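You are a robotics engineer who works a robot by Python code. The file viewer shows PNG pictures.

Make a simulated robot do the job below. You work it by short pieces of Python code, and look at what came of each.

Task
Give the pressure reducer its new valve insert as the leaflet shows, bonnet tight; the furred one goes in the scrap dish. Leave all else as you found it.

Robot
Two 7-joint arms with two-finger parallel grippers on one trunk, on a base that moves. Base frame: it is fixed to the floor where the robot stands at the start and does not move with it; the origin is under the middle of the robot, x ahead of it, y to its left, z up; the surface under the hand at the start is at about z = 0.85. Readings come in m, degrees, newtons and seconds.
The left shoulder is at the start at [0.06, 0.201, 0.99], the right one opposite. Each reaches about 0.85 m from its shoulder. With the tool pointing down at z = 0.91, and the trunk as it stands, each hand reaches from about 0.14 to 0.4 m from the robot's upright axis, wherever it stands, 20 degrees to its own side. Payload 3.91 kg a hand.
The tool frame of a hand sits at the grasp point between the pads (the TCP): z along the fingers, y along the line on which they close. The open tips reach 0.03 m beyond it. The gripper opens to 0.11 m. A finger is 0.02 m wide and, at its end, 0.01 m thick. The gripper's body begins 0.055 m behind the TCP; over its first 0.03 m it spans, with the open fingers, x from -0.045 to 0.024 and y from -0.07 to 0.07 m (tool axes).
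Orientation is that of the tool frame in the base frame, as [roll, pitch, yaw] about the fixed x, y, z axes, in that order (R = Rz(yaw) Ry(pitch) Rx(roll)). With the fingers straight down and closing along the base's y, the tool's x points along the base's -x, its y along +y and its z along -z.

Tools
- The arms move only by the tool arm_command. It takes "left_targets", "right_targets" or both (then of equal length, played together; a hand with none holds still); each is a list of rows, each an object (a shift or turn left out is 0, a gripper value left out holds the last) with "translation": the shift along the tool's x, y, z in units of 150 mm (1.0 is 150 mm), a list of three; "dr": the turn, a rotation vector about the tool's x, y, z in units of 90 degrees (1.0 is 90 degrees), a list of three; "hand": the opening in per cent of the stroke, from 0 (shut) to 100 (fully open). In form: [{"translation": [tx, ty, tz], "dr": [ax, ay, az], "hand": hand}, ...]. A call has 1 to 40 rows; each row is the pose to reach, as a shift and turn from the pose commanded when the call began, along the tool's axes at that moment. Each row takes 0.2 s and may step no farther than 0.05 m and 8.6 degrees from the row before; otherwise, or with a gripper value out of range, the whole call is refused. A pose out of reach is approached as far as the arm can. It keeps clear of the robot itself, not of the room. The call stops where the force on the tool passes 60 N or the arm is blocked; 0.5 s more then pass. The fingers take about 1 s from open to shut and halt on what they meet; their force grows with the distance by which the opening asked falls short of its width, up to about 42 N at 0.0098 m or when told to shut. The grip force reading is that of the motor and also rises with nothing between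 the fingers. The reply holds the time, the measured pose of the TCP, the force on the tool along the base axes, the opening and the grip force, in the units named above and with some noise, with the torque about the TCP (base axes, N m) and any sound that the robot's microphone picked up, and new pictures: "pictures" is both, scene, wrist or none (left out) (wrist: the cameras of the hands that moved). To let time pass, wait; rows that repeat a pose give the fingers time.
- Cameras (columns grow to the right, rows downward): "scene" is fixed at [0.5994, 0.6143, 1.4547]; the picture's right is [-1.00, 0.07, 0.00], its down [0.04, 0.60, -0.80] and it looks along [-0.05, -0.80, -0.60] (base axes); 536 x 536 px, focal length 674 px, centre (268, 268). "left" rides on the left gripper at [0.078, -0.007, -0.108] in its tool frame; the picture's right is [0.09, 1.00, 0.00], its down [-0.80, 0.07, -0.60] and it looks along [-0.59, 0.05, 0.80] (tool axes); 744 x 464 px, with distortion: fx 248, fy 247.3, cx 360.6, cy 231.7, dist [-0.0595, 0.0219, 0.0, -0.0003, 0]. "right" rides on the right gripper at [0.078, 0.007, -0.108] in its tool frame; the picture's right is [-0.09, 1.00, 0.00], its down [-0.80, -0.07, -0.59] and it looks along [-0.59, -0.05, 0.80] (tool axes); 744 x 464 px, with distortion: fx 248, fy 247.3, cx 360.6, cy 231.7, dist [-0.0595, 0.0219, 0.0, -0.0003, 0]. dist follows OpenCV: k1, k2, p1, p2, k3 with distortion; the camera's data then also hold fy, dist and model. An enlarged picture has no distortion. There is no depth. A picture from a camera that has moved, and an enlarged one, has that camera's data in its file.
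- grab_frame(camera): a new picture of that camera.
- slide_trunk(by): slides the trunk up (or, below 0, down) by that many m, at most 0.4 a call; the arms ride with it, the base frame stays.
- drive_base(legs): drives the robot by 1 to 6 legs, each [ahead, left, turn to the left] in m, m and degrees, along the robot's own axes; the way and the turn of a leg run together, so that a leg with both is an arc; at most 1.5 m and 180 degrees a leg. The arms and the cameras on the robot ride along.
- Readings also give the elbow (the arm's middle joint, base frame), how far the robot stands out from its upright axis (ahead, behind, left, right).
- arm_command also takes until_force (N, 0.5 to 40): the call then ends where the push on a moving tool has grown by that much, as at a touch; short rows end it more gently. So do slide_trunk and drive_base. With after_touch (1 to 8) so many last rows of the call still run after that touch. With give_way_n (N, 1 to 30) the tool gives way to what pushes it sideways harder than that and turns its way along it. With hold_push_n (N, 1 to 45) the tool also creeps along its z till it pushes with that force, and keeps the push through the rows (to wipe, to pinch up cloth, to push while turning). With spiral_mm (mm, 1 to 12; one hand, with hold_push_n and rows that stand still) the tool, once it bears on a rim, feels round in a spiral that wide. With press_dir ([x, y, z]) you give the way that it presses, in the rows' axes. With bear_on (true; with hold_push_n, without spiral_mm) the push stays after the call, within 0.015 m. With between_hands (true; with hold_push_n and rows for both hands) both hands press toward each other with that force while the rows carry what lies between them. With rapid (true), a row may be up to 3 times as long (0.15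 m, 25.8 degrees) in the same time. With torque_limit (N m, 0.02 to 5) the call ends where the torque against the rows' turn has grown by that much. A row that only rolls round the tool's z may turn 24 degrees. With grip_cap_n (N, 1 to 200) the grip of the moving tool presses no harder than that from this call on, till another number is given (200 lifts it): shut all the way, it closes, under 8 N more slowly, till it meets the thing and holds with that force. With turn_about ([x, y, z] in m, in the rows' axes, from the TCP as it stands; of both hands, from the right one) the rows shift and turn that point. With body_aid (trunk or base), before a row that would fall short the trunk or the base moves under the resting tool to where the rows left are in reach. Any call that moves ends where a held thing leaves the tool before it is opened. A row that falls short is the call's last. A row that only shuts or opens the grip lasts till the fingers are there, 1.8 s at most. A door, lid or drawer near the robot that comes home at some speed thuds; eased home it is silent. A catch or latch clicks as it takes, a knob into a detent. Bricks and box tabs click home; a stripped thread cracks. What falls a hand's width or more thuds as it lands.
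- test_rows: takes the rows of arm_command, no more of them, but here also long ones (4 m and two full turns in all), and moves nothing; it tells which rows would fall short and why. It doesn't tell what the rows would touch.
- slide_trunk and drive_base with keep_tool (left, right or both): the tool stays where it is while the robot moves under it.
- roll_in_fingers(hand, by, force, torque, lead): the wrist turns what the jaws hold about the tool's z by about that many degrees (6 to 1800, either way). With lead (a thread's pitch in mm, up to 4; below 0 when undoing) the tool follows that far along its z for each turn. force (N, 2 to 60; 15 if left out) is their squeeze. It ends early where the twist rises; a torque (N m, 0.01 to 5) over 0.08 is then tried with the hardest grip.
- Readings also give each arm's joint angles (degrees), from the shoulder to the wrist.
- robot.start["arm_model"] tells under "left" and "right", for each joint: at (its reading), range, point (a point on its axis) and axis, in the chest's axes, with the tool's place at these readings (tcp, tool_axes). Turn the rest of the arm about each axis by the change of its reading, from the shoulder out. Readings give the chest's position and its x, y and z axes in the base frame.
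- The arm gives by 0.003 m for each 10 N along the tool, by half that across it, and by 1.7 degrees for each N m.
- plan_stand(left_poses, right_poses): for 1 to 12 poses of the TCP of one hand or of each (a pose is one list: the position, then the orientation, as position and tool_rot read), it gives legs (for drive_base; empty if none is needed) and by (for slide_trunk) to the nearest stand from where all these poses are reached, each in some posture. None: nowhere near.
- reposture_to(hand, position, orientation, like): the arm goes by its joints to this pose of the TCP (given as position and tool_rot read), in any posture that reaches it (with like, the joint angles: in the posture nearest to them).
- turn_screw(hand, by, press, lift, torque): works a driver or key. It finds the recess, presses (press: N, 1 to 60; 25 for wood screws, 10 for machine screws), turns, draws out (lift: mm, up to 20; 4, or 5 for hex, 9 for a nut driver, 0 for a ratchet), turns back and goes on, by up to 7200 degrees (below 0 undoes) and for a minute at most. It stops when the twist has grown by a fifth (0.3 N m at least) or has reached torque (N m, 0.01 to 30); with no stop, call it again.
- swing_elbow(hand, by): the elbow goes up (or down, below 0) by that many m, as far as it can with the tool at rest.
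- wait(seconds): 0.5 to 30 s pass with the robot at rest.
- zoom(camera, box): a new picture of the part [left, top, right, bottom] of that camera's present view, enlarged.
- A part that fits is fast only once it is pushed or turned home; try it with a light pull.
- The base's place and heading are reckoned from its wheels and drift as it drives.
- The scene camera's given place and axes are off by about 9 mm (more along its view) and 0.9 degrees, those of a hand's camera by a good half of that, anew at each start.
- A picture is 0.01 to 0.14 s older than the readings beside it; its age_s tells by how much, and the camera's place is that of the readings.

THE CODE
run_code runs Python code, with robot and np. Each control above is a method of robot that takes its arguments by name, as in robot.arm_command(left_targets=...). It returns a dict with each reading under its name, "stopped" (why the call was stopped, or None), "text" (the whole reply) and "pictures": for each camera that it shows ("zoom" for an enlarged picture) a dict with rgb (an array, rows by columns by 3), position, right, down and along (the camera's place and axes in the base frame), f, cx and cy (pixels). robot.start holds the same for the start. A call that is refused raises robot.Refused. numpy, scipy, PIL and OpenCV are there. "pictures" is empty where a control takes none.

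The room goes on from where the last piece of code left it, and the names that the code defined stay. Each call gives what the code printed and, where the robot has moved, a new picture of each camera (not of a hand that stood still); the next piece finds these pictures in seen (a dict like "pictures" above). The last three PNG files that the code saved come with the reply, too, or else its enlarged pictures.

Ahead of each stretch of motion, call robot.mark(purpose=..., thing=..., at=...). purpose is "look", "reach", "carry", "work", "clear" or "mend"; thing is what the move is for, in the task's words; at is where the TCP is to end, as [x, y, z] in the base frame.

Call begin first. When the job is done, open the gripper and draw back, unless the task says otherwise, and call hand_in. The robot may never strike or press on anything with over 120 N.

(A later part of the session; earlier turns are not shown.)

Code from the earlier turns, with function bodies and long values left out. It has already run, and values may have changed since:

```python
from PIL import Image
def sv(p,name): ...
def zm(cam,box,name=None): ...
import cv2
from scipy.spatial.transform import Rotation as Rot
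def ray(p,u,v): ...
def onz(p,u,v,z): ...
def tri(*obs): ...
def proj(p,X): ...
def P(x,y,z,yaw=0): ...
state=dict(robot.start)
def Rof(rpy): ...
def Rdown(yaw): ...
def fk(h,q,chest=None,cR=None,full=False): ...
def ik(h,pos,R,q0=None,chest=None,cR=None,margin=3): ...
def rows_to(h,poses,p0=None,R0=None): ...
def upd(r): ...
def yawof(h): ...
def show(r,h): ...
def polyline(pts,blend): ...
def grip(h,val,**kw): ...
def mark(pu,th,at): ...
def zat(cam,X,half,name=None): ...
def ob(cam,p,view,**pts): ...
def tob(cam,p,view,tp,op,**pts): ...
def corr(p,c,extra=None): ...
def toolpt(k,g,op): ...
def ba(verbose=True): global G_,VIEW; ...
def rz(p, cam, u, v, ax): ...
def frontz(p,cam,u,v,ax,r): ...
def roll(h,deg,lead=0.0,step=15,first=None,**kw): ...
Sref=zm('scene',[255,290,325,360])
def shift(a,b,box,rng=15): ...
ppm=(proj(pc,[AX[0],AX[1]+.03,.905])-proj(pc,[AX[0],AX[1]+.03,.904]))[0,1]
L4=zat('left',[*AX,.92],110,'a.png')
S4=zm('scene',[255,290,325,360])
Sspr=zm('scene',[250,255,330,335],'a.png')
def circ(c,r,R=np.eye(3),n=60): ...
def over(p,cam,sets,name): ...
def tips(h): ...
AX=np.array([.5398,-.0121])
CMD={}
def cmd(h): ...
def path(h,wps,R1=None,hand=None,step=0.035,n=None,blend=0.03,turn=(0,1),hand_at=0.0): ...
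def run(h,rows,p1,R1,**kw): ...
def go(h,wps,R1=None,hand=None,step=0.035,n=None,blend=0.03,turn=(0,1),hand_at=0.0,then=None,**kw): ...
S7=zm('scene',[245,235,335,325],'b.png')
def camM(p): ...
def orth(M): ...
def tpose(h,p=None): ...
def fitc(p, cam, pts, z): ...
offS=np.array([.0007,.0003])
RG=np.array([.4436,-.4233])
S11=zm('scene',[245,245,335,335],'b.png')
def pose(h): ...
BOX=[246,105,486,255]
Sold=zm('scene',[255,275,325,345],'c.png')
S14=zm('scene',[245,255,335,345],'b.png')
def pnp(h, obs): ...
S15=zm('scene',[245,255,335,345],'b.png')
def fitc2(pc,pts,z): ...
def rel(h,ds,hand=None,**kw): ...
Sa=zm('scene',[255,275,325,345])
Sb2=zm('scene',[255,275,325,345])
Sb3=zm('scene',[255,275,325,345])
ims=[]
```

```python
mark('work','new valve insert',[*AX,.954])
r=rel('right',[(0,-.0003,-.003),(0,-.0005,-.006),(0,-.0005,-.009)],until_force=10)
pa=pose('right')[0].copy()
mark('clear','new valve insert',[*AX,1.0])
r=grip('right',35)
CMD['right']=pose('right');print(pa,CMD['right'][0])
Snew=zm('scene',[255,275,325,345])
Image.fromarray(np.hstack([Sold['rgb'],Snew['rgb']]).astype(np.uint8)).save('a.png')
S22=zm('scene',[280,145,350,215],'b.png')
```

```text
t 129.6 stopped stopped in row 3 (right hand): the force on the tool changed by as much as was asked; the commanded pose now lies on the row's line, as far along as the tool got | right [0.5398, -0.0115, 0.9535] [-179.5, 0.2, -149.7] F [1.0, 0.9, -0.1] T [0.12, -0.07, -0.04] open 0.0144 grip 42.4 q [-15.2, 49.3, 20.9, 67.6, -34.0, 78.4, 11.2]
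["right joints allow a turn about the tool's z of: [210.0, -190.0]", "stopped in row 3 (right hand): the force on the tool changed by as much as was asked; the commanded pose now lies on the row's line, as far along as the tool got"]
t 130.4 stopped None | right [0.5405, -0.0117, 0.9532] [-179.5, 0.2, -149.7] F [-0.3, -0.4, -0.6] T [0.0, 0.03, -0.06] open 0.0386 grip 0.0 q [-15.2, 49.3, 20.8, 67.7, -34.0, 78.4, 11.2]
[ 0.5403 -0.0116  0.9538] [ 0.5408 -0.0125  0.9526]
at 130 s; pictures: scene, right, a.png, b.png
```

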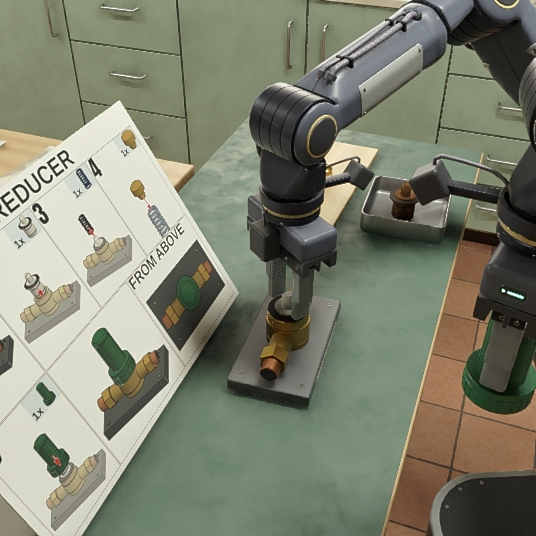

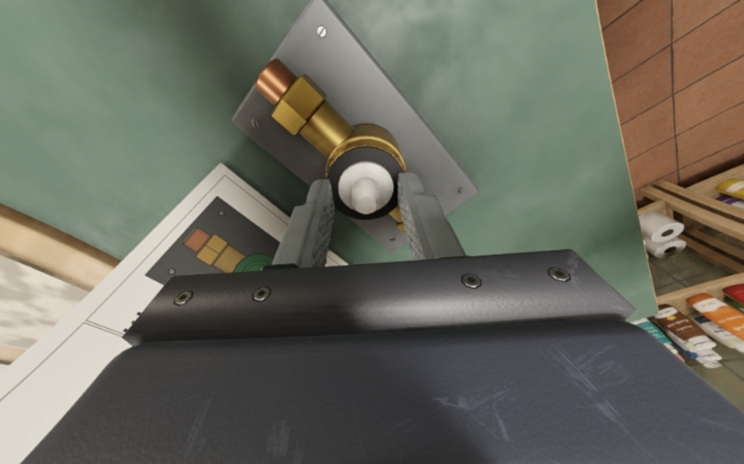

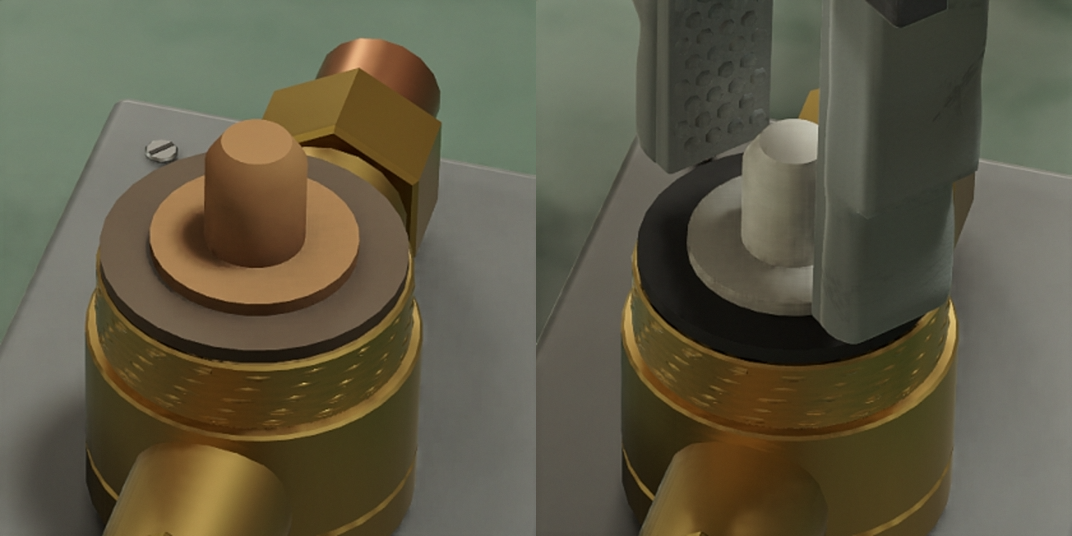

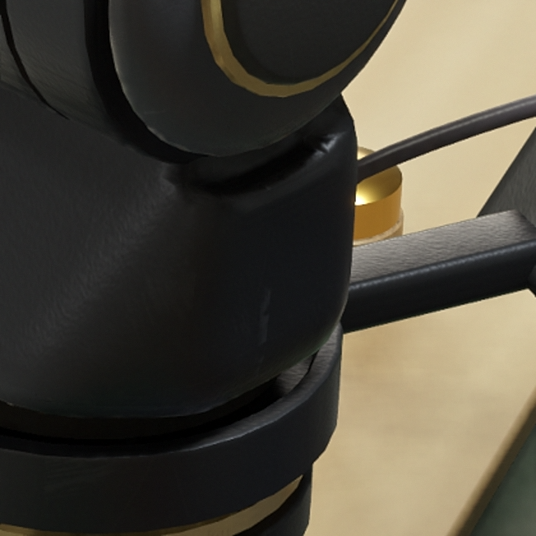

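```python
SP=np.array([.4696,-.3685])
mark('reach','spring',[*SP,.911])
p0=cmd('right')[0]
r=go('right',[(p0[0],p0[1],1.012),(*SP,.99),(*SP,.955)],Rdown(30),step=0.034,blend=0.028)
R18=zm('right',BOX,'a.png')
S22=zm('scene',[275,135,355,215],'b.png')
print(pose('right')[0],tpose('right',R18)[0])
```

```text
t 134.4 stopped None | right [0.4671, -0.3681, 0.9545] [179.9, -0.4, -150.0] F [0.5, -0.1, -1.8] T [0.02, 0.01, -0.03] open 0.0386 grip 0.1 q [24.7, 21.8, 15.2, 87.1, -27.1, 70.3, -31.7]
   err mm [-1.4913 -0.0308 -0.573 ]
[ 0.4681 -0.3685  0.9544] [ 0.4691 -0.369   0.9544]
at 134 s; pictures: scene, right, a.png, b.png
```

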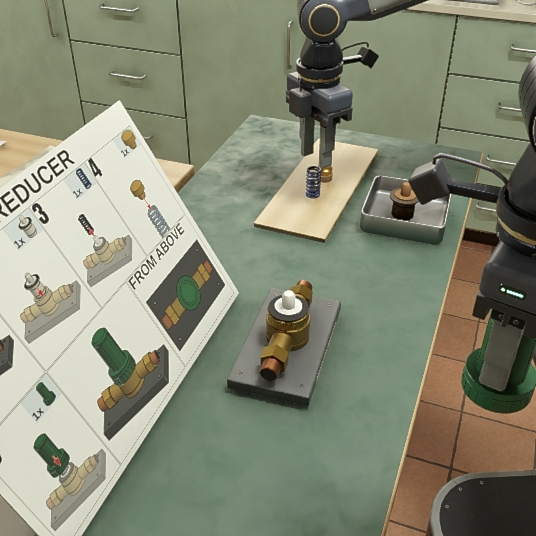

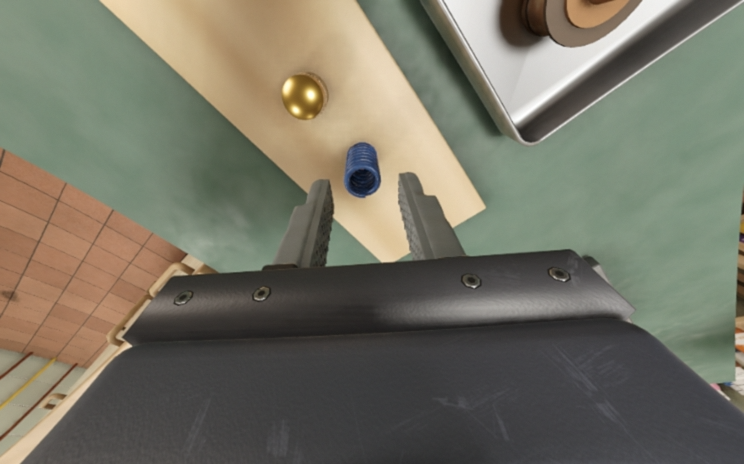

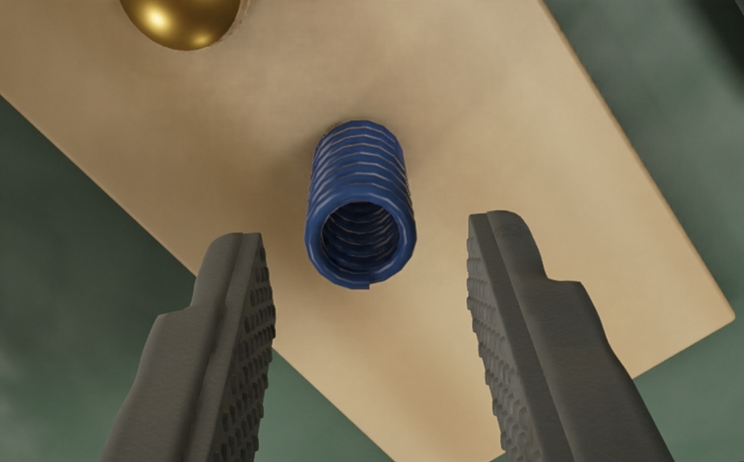

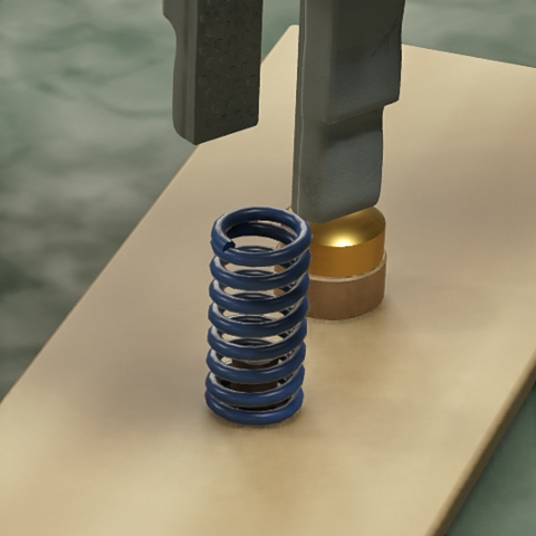

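```python
c,rr=fitc(R18,'right',[(305,238),(417,235),(357,289),(321,276),(402,272)],.9055);print(c,rr)
t=(c+SP)/2+np.array([0,-.0003])
r=go('right',[(*t,.94),(*t,.911)],Rdown(30),step=0.018,then=0,grip_cap_n=15)
R19=zm('right',BOX,'c.png')
assert 0.022<r['right_opening']<0.027
mark('carry','spring',[*AX,.973])
p0=cmd('right')[0]
r=go('right',[(p0[0],p0[1],.995),(*AX,1.04),(*AX,1.006)],Rdown(30),step=0.032,blend=0.025)
R20=zm('right',BOX,'a.png')
S23=zm('scene',[245,235,335,325],'b.png')
```

```text
[ 0.4715 -0.3691] 0.012356954734004734
t 137.1 stopped None | right [0.4698, -0.3698, 0.9123] [179.9, -0.2, -150.5] F [-0.7, -0.2, 0.0] T [-0.02, -0.01, 0.02] open 0.0241 grip 11.5 q [25.7, 25.1, 13.7, 90.1, -28.5, 63.6, -30.4]
   err mm [-0.7605 -0.5069  0.5331]
t 141.5 stopped None | right [0.5372, -0.0113, 1.007] [180.0, 0.1, -150.2] F [-0.1, -0.5, -0.5] T [-0.02, -0.04, 0.0] open 0.0241 grip 12.3 q [-17.7, 46.9, 20.6, 61.8, -31.5, 86.0, 9.5]
   err mm [-1.7557  0.83    1.1062]
at 142 s; pictures: scene, right, c.png, a.png, b.png
```

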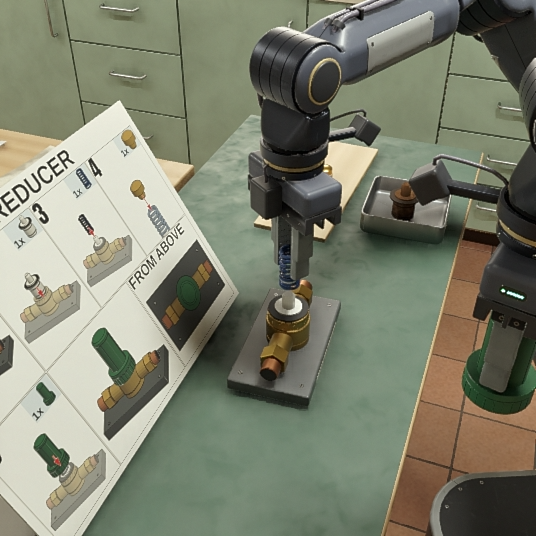

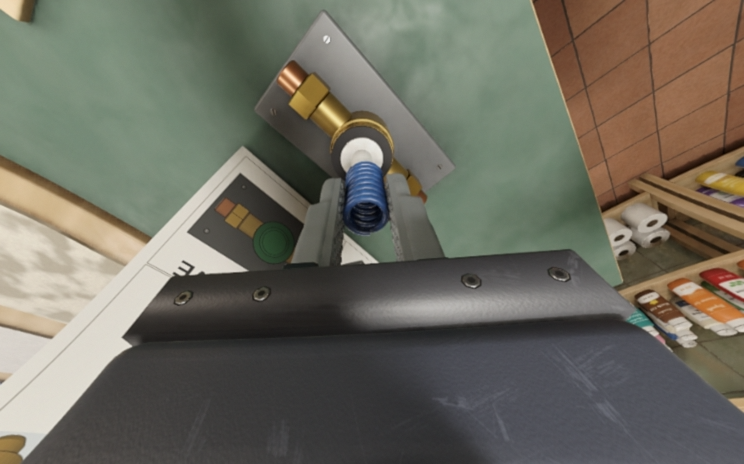

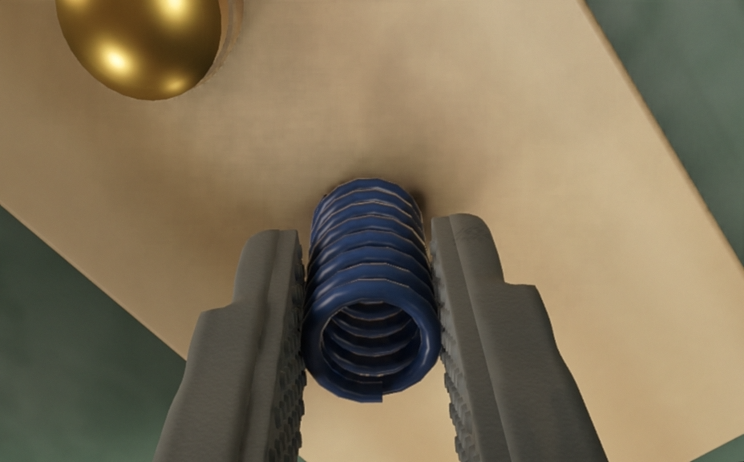

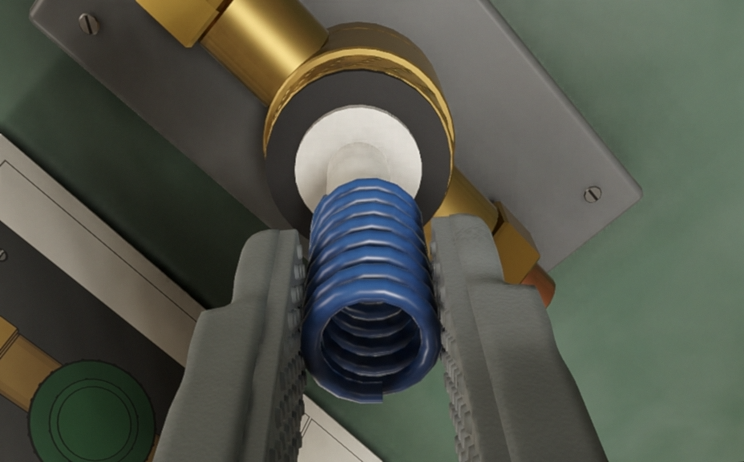

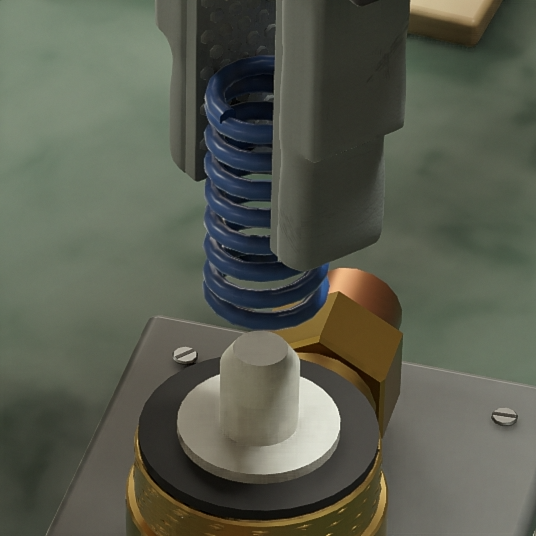

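```python
tp,cf=pnp('right',[(R20,'s4',90,24,1),(R20,'s3',592.5,194,1),(seen['right'],'s1',326.3,39.5,.6)])
c,rr=fitc2(cf(R20),[(302,343),(440,336),(365,403),(321,388),(425,379)],tp[0][2]-.005);print('spring top',c,rr)
print('scene spring foot',rz(S23,'scene',203,285,AX),rz(S23,'scene',328,285,AX),'stem',rz(S23,'scene',220,370,AX),rz(S23,'scene',300,370,AX))
st,rr=fitc2(cf(R20),[(295,165),(422,163),(358,107),(310,205),(412,199)],.921);print('stem',st,rr)
```

```text
pnp [ 0.5379 -0.0119  1.0076] [ 179.9281    0.0843 -150.177 ] cost 0.72
spring top [ 0.54   -0.0109] 0.012
scene spring foot (0.0116, 0.9555) (-0.0129, 0.9563) stem (0.008, 0.9338) (-0.0079, 0.9344)
stem [ 0.5392 -0.0126] 0.0162
at 142 s; pictures: none, as the robot has not moved
```

```python
CMD['right']=((tp[0]+CMD['right'][0])/2,CMD['right'][1]);t=tp[0][:2]+np.array([.0006,-.0008])
mark('carry','spring',[*t,.973])
r=go('right',[(*t,1.0),(*t,.970)],Rdown(30),step=0.006,blend=0.003,until_force=4)
print(pose('right')[0])
R21=zm('right',BOX,'a.png')
S24=zm('scene',[245,245,335,335])
Image.fromarray(np.hstack([S11['rgb'],S24['rgb']]).astype(np.uint8)).save('b.png')
```

```text
t 144.1 stopped stopped in row 9 (right hand): the force on the tool changed by as much as was asked; the commanded pose now lies on the row's line, as far along as the tool got | right [0.5397, -0.0132, 0.9735] [179.9, 0.1, -150.1] F [0.9, 0.6, 0.0] T [0.03, -0.01, -0.02] open 0.0241 grip 12.1 q [-15.4, 48.2, 21.6, 65.8, -33.2, 81.3, 10.8]
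[ 0.5403 -0.0128  0.9745]
at 144 s; pictures: scene, right, a.png, b.png
```

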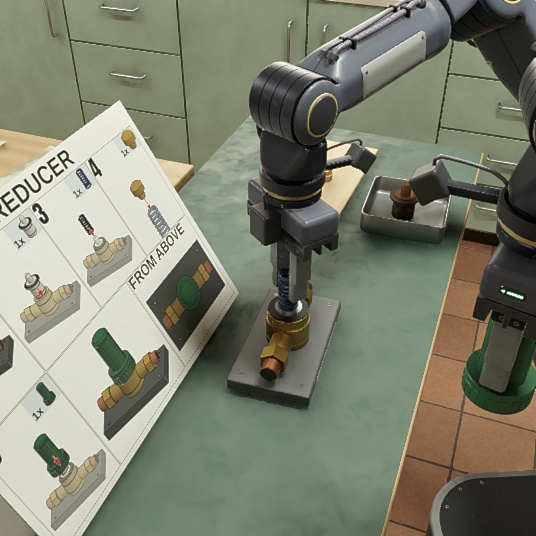

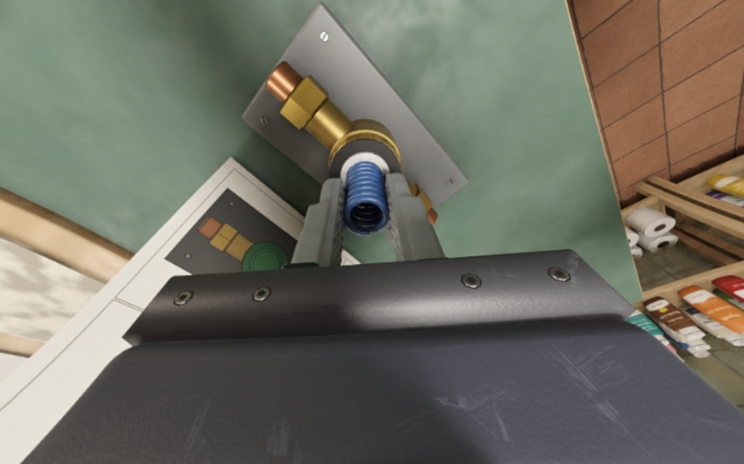

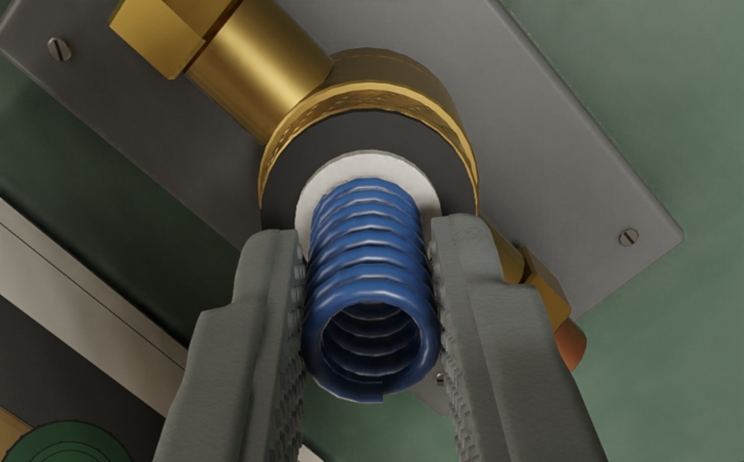

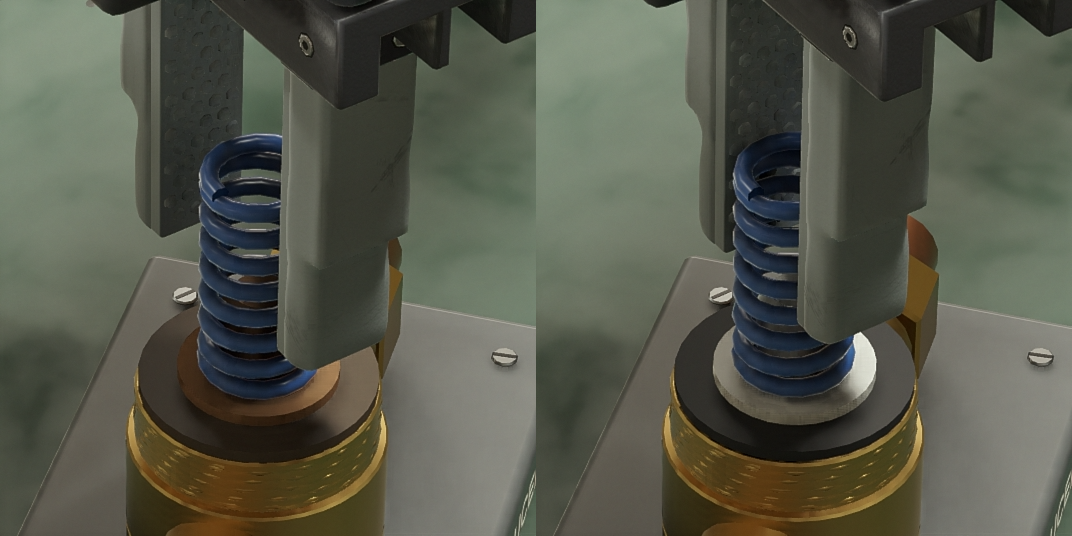

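```python
pa=pose('right')[0].copy()
mark('clear','spring',[*AX,1.03])
r=grip('right',36)
CMD['right']=((pa+pose('right')[0])/2,CMD['right'][1])
t=RG-offS
mark('reach','spring seat',[*t,.9015])
p0=cmd('right')[0]
r=go('right',[(p0[0],p0[1],1.045),(*t,.985),(*t,.925)],Rdown(30),step=0.036,blend=0.03)
R22=zm('right',BOX,'a.png')
S25=zm('scene',[295,140,355,200],'b.png')
Sspr2=zm('scene',[250,255,330,335],'c.png')
print(pose('right')[0],tpose('right',R22)[0])
```

```text
t 144.9 stopped None | right [0.5397, -0.0127, 0.9738] [179.9, 0.1, -150.1] F [-0.4, -0.3, 0.6] T [-0.02, 0.0, -0.01] open 0.0392 grip 0.1 q [-15.5, 48.3, 21.6, 65.7, -33.2, 81.4, 10.8]
t 149.5 stopped None | right [0.4411, -0.4232, 0.9235] [-180.0, -0.2, -150.1] F [-0.4, -0.2, 0.2] T [0.0, 0.0, 0.02] open 0.0392 grip 0.1 q [31.9, 21.2, 12.0, 89.8, -25.8, 64.2, -40.6]
   err mm [-1.8706  0.4628 -1.0373]
[ 0.441  -0.4231  0.924 ] [ 0.441  -0.4231  0.9244]
at 150 s; pictures: scene, right, a.png, b.png, c.png
```

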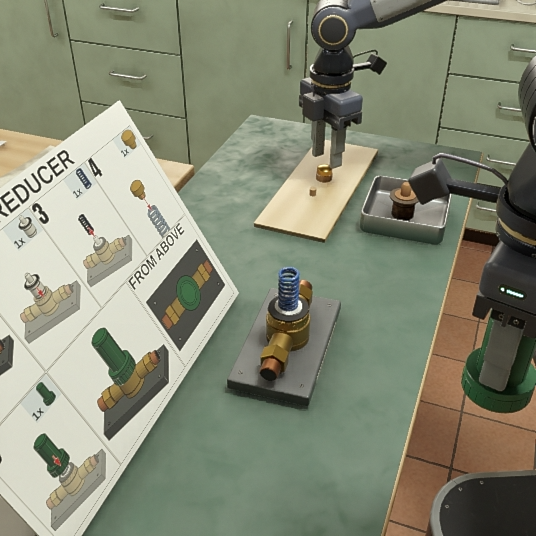

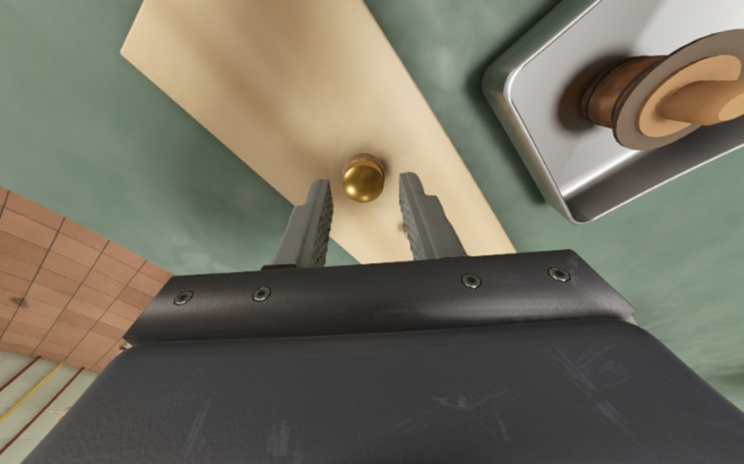

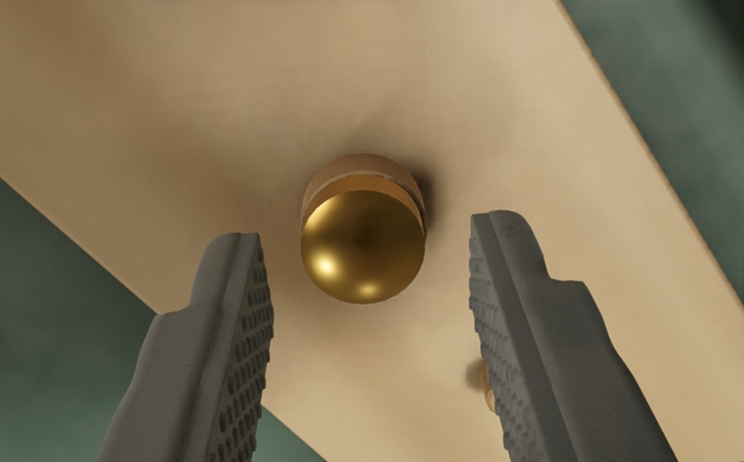

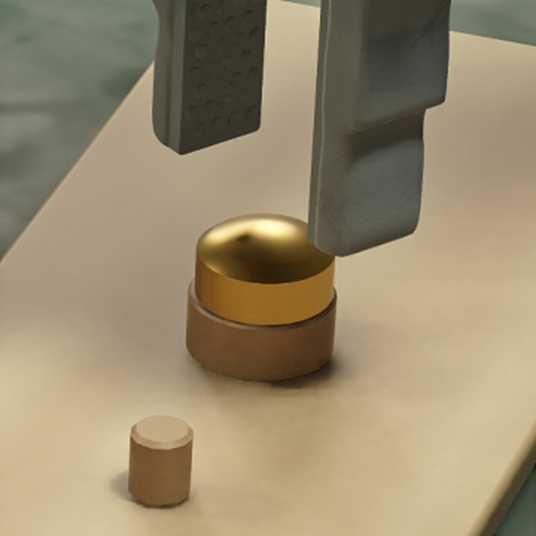

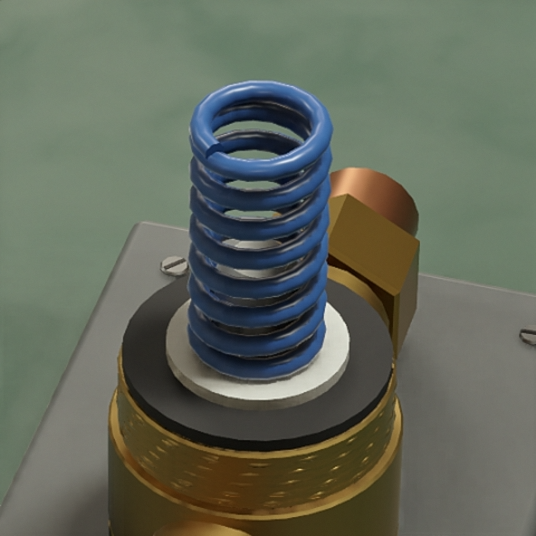

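```python
c,rr=fitc(R22,'right',[(301,247),(425,245),(363,190),(363,304)],.879);print(c,rr)
t=np.array([.4433,-.4237])
r=go('right',[(*t,.915),(*t,.9018)],Rdown(30),step=0.012,then=0,grip_cap_n=15)
R23=zm('right',BOX,'c.png')
assert 0.024<r['right_opening']<0.0268
mark('carry','spring seat',[*AX,1.002])
p0=cmd('right')[0]
r=go('right',[(p0[0],p0[1],.975),(*AX,1.065),(*AX,1.027)],Rdown(30),step=0.033,blend=0.025)
R24=zm('right',BOX,'a.png')
S26=zm('scene',[250,225,330,305],'b.png')
```

```text
[ 0.4441 -0.4223] 0.01346397998923689
t 152.2 stopped None | right [0.4421, -0.4234, 0.9012] [180.0, -0.2, -150.1] F [0.4, -0.1, 2.6] T [0.01, 0.04, 0.03] open 0.0257 grip 11.7 q [32.3, 23.2, 11.3, 91.0, -26.5, 61.0, -40.2]
   err mm [-0.924   0.3069  0.1087]
t 157.0 stopped None | right [0.5402, -0.0118, 1.0266] [-179.9, -0.1, -150.1] F [-0.1, -0.1, -1.3] T [0.02, -0.01, -0.01] open 0.0257 grip 12.2 q [-18.5, 47.0, 21.0, 58.2, -31.6, 89.5, 8.6]
   err mm [ 0.2669  0.3118 -0.791 ]
at 157 s; pictures: scene, right, c.png, a.png, b.png
```

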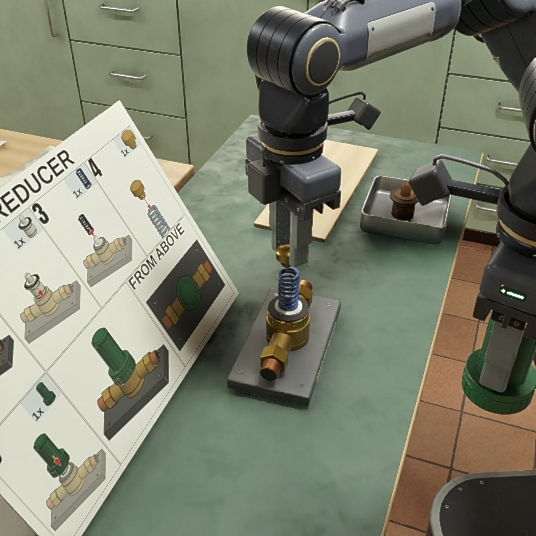

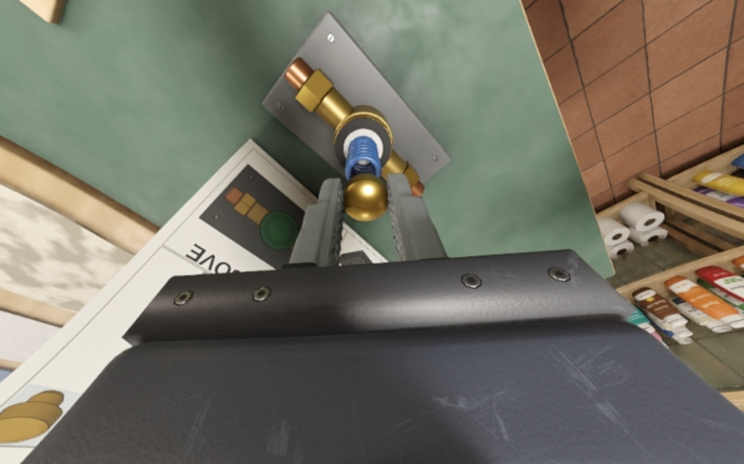

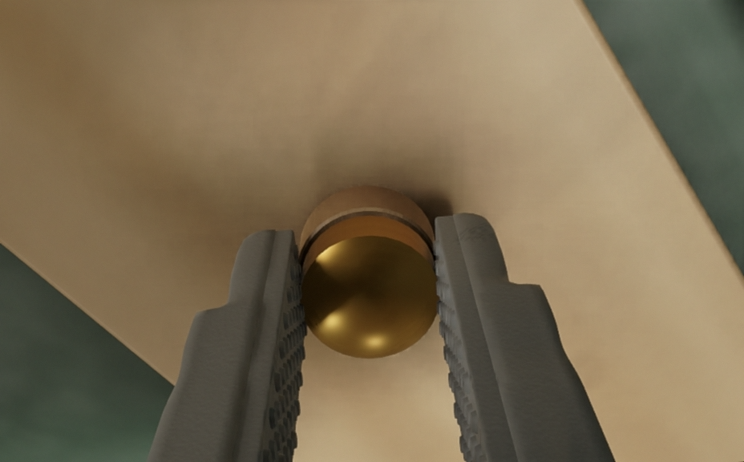

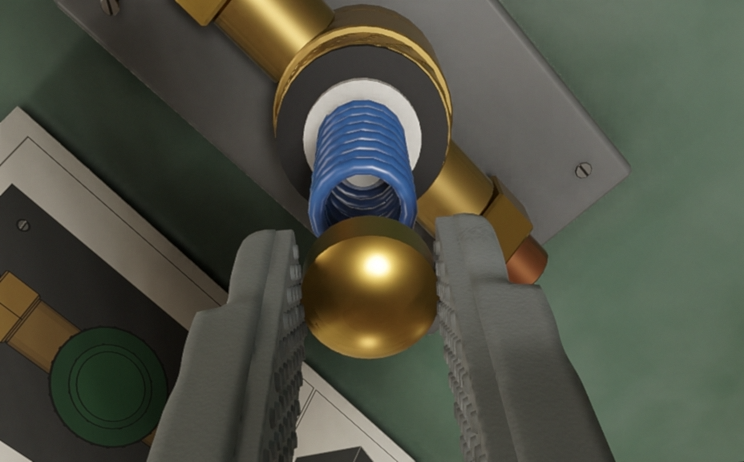

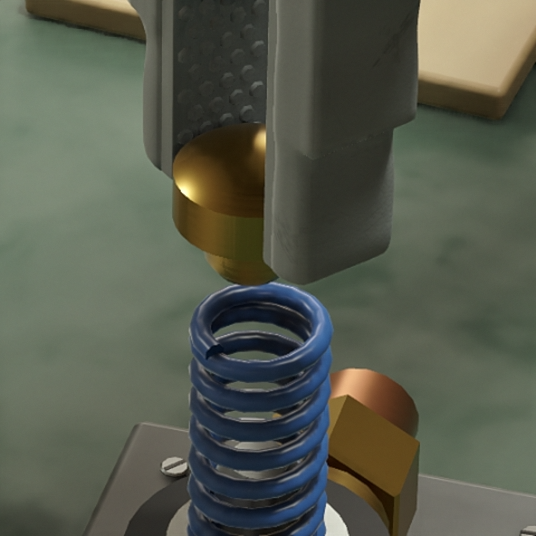

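```python
tp,cf=pnp('right',[(R24,'ls',23.5,225.5,1),(R24,'s3',583.5,170.5,1),(seen['right'],'s1',331,38,.6),(seen['right'],'s4',280,105.5,.6)])
print('scene seat',rz(S26,'scene',172.5,178,AX),'spigot',rz(S26,'scene',203.5,250,AX),'spring',rz(S26,'scene',190,330,AX),rz(S26,'scene',333,330,AX))
for z in (1.003,1.004,1.005):
    c,rr=fitc2(cf(R24),[(303,299),(437,296),(369,236),(371,358),(324,341),(418,340)],z);print(z,c,rr,frontz(S26,'scene',250,217,c,.0132))
print('spring',fitc2(cf(R24),[(309,214),(417,212),(362,166)],.9675))
```

```text
pnp [ 0.5402 -0.0118  1.0263] [-179.8946   -0.1145 -150.0697] cost 0.98
scene seat (0.0158, 1.0008) spigot (0.0104, 0.9856) spring (0.0126, 0.9683) (-0.0121, 0.969)
1.003 [ 0.5429 -0.0101] 0.0132 1.0041
1.004 [ 0.5424 -0.0104] 0.0131 1.0039
1.005 [ 0.5419 -0.0106] 0.013 1.0036
spring (array([ 0.5422, -0.0116]), np.float64(0.0125))
at 157 s; pictures: none, as the robot has not moved
```

```python
CMD['right']=((tp[0]+CMD['right'][0])/2,CMD['right'][1]);t=tp[0][:2]-np.array([.0027,.0020])
mark('carry','spring seat',[*t,1.002])
r=go('right',[(*t,1.021),(*t,.999)],Rdown(30),step=0.005,blend=0.003,until_force=3)
print(pose('right')[0])
R25=zm('right',BOX,'a.png')
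S27=zm('scene',[245,235,335,325])
Image.fromarray(np.hstack([S7['rgb'],S27['rgb']]).astype(np.uint8)).save('b.png')
```

```text
t 159.2 stopped stopped in row 8 (right hand): the force on the tool changed by as much as was asked; the commanded pose now lies on the row's line, as far along as the tool got | right [0.5371, -0.0128, 1.0019] [-179.9, -0.1, -150.1] F [1.2, -0.5, 0.0] T [0.01, 0.01, 0.02] open 0.0257 grip 12.5 q [-16.6, 47.1, 22.2, 62.7, -32.8, 85.7, 10.2]
[ 0.5372 -0.0132  1.0016]
at 159 s; pictures: scene, right, a.png, b.png
```

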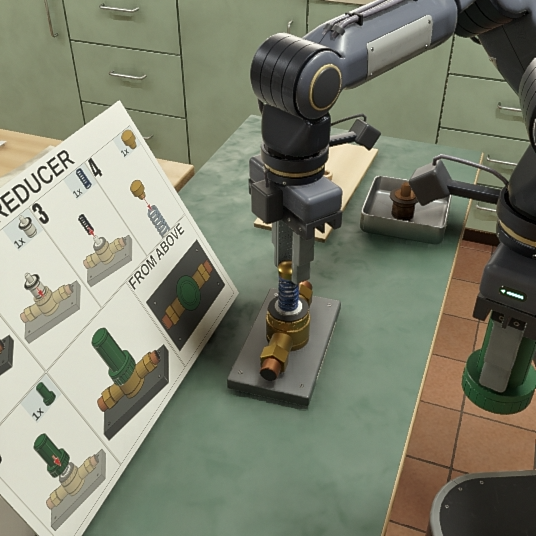

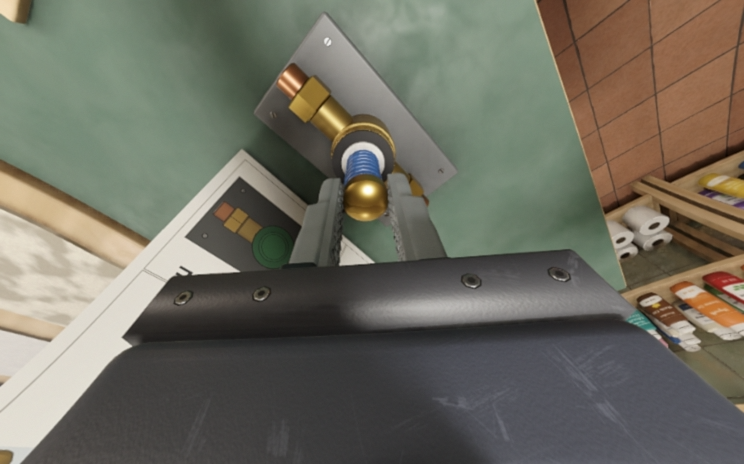

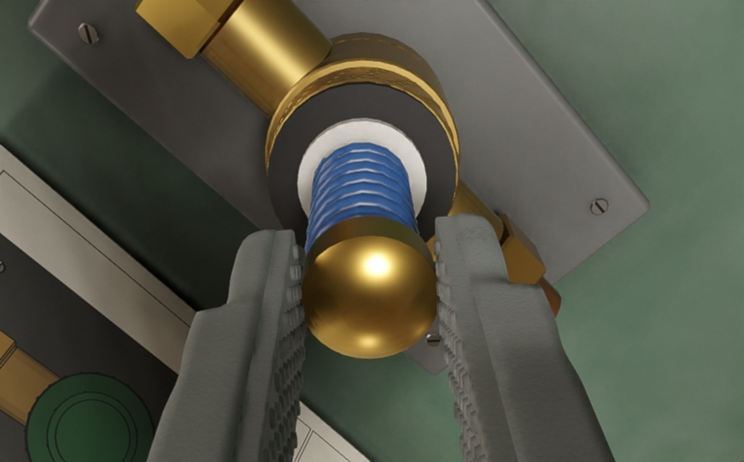

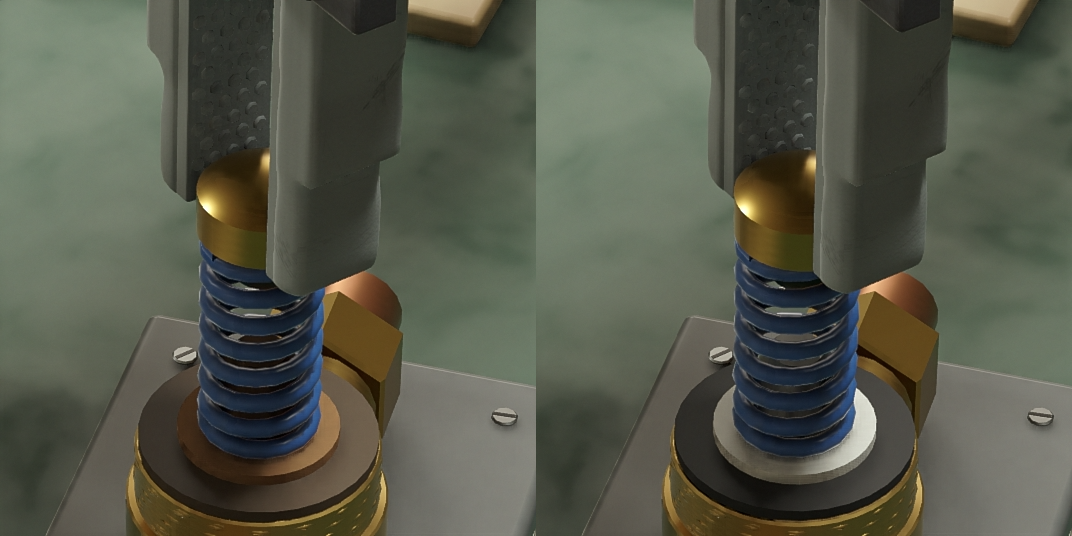

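```python
mark('clear','spring seat',[.36,-.38,1.07])
r=grip('right',40)
p0=pose('right')[0];CMD['right']=(p0,CMD['right'][1])
r=go('right',[(p0[0],p0[1],1.06),(.36,-.38,1.07)],Rdown(30),hand=100,hand_at=0.2,step=0.044,blend=0.03)
Sst=zm('scene',[250,255,330,335])
Image.fromarray(np.hstack([Sspr['rgb'],Sst['rgb']]).astype(np.uint8)).save('c.png')
CMD['left']=pose('left');print(CMD['left'][0],state['left_grip_force'],state['left_opening'])
mark('carry','bonnet',[*AX,.972])
r=go('left',[(*AX,1.072)],Rdown(144),step=0.036)
L6=zm('left',[236,60,486,216],'a.png')
S28=zm('scene',[235,225,345,335],'b.png')
```

```text
t 160.0 stopped None | right [0.537, -0.0133, 1.0023] [-179.9, -0.1, -150.1] F [-0.5, -0.3, -0.8] T [-0.01, -0.01, -0.03] open 0.0436 grip 0.1 q [-16.6, 47.1, 22.2, 62.6, -32.8, 85.8, 10.1]
t 163.8 stopped None | right [0.3615, -0.3796, 1.0699] [179.9, 0.1, -150.1] F [-0.8, -0.9, -0.6] T [0.0, 0.01, 0.03] open 0.1101 grip 0.1 q [21.0, -0.7, 7.8, 92.3, -19.4, 83.8, -42.0]
   err mm [ 2.008  -0.2284  0.5114]
[0.3783 0.2128 1.0693] 41.4 0.0404
t 166.4 stopped None | left [0.5414, -0.0126, 1.0716] [180.0, 0.0, -36.1] F [0.6, -0.1, -1.5] T [0.03, 0.03, 0.01] open 0.0404 grip 41.6 q [-46.7, 52.6, -39.4, 46.7, 11.4, 94.8, 162.5]
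   err mm [ 0.931  -0.7069 -0.043 ]
at 166 s; pictures: scene, right, left, c.png, a.png, b.png
```

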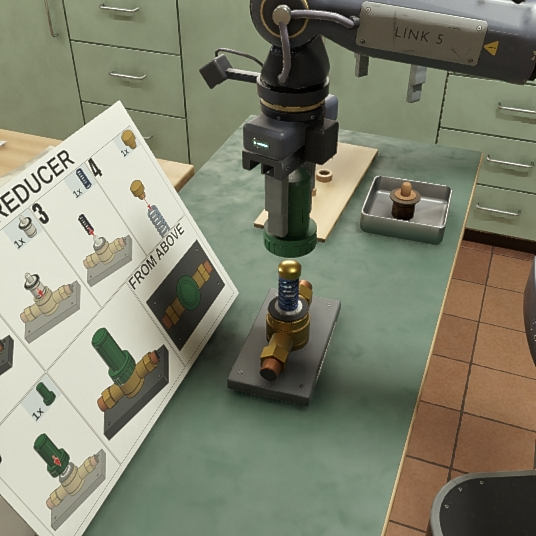

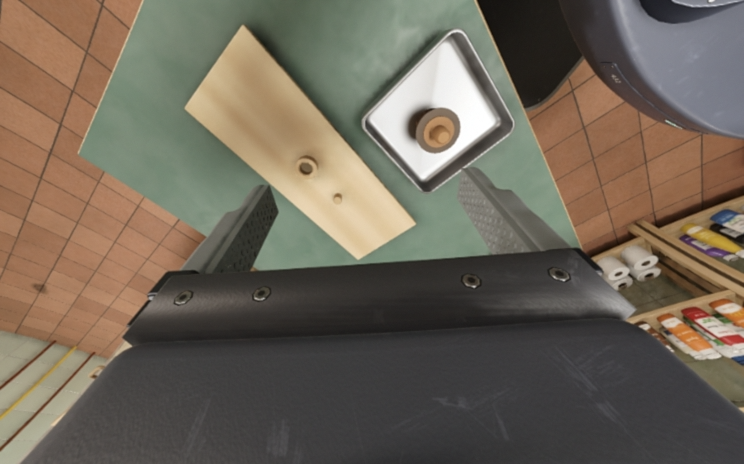

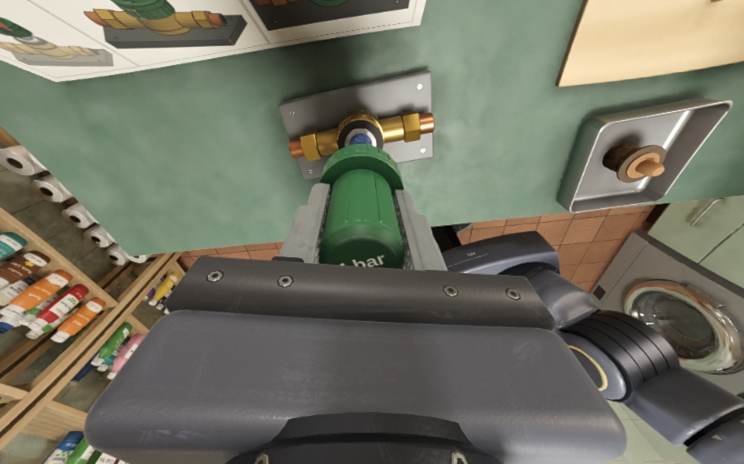

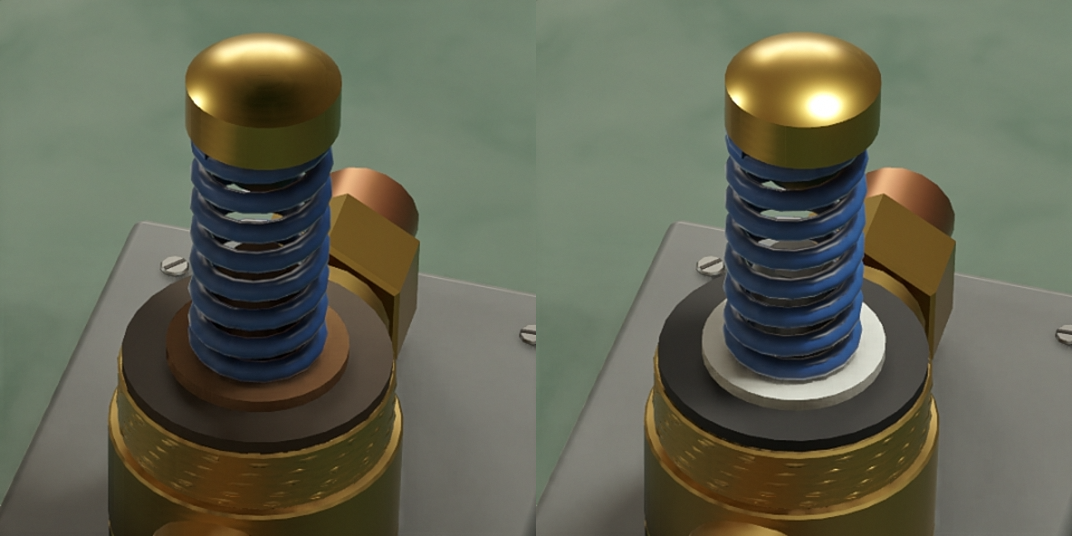

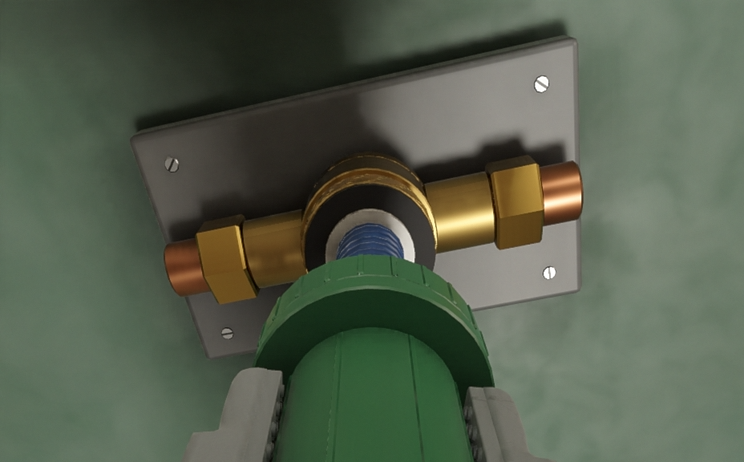

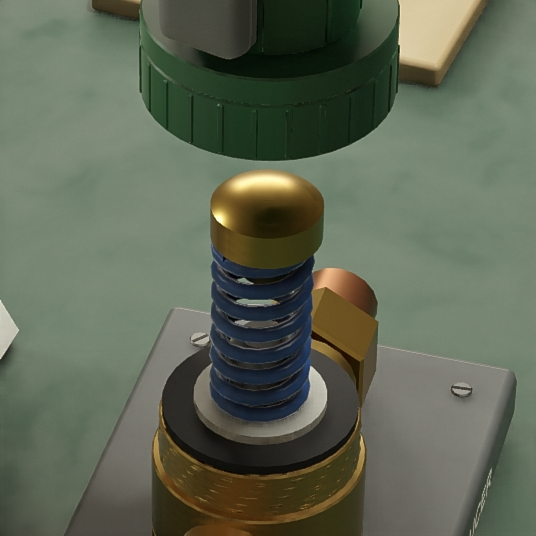

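```python
tp,cf=pnp('left',[(L6,'s2',171.5,164.5,1),(L6,'s4',541.5,84,1),(L6,'s3',227,333.5,1),(L6,'s1',549,272.5,1)])
def tview(h,p,v):
    q=corr(p,np.zeros(6),VIEW[v]);return tpose(h,q)
t4=tview('left',L4,'L4');print('off pose',t4[0],Rot.from_matrix(t4[1]).as_euler('xyz',degrees=True))
print('collar now',rz(S28,'scene',140,25,AX),rz(S28,'scene',401,25,AX))
print('collar at off',rz(S4,'scene',67,45,AX),rz(S4,'scene',446,45,AX))
t=np.array([.5399,-.0120])
CMD['left']=((tp[0]+CMD['left'][0])/2,CMD['left'][1])
Rb_=Rof([179.9,-0.05,-36])
r=go('left',[(*t,1.055),(*t,.962)],Rb_,step=0.007,blend=0.005,until_force=6)
print(pose('left')[0])
L7=zm('left',[236,60,486,216],'a.png')
S29=zm('scene',[255,290,325,360])
Image.fromarray(np.hstack([S4['rgb'],S29['rgb']]).astype(np.uint8)).save('b.png')
print('rise',shift(Sref,S29,(260,300,400,340),90)[0]/ppm)
```

```text
pnp [ 0.5401 -0.013   1.0712] [179.9633   0.0624 -36.1308] cost 1.01
off pose [ 0.5404 -0.012   0.9736] [179.7616  -0.1558 -23.5971]
collar now (0.0293, 1.0303) (-0.0297, 1.0319)
collar at off (0.0296, 0.9361) (-0.029, 0.938)
t 171.7 stopped stopped in row 21 (left hand): the force on the tool changed by as much as was asked; the commanded pose now lies on the row's line, as far along as the tool got | left [0.5402, -0.0126, 0.9693] [180.0, 0.0, -36.2] F [2.4, -0.9, 0.4] T [-0.01, 0.05, 0.01] open 0.0404 grip 41.2 q [-47.3, 54.7, -38.6, 62.9, 12.2, 77.1, 160.8]
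[ 0.5405 -0.0126  0.9697]
rise 7.974610207980125
at 172 s; pictures: scene, left, a.png, b.png
```

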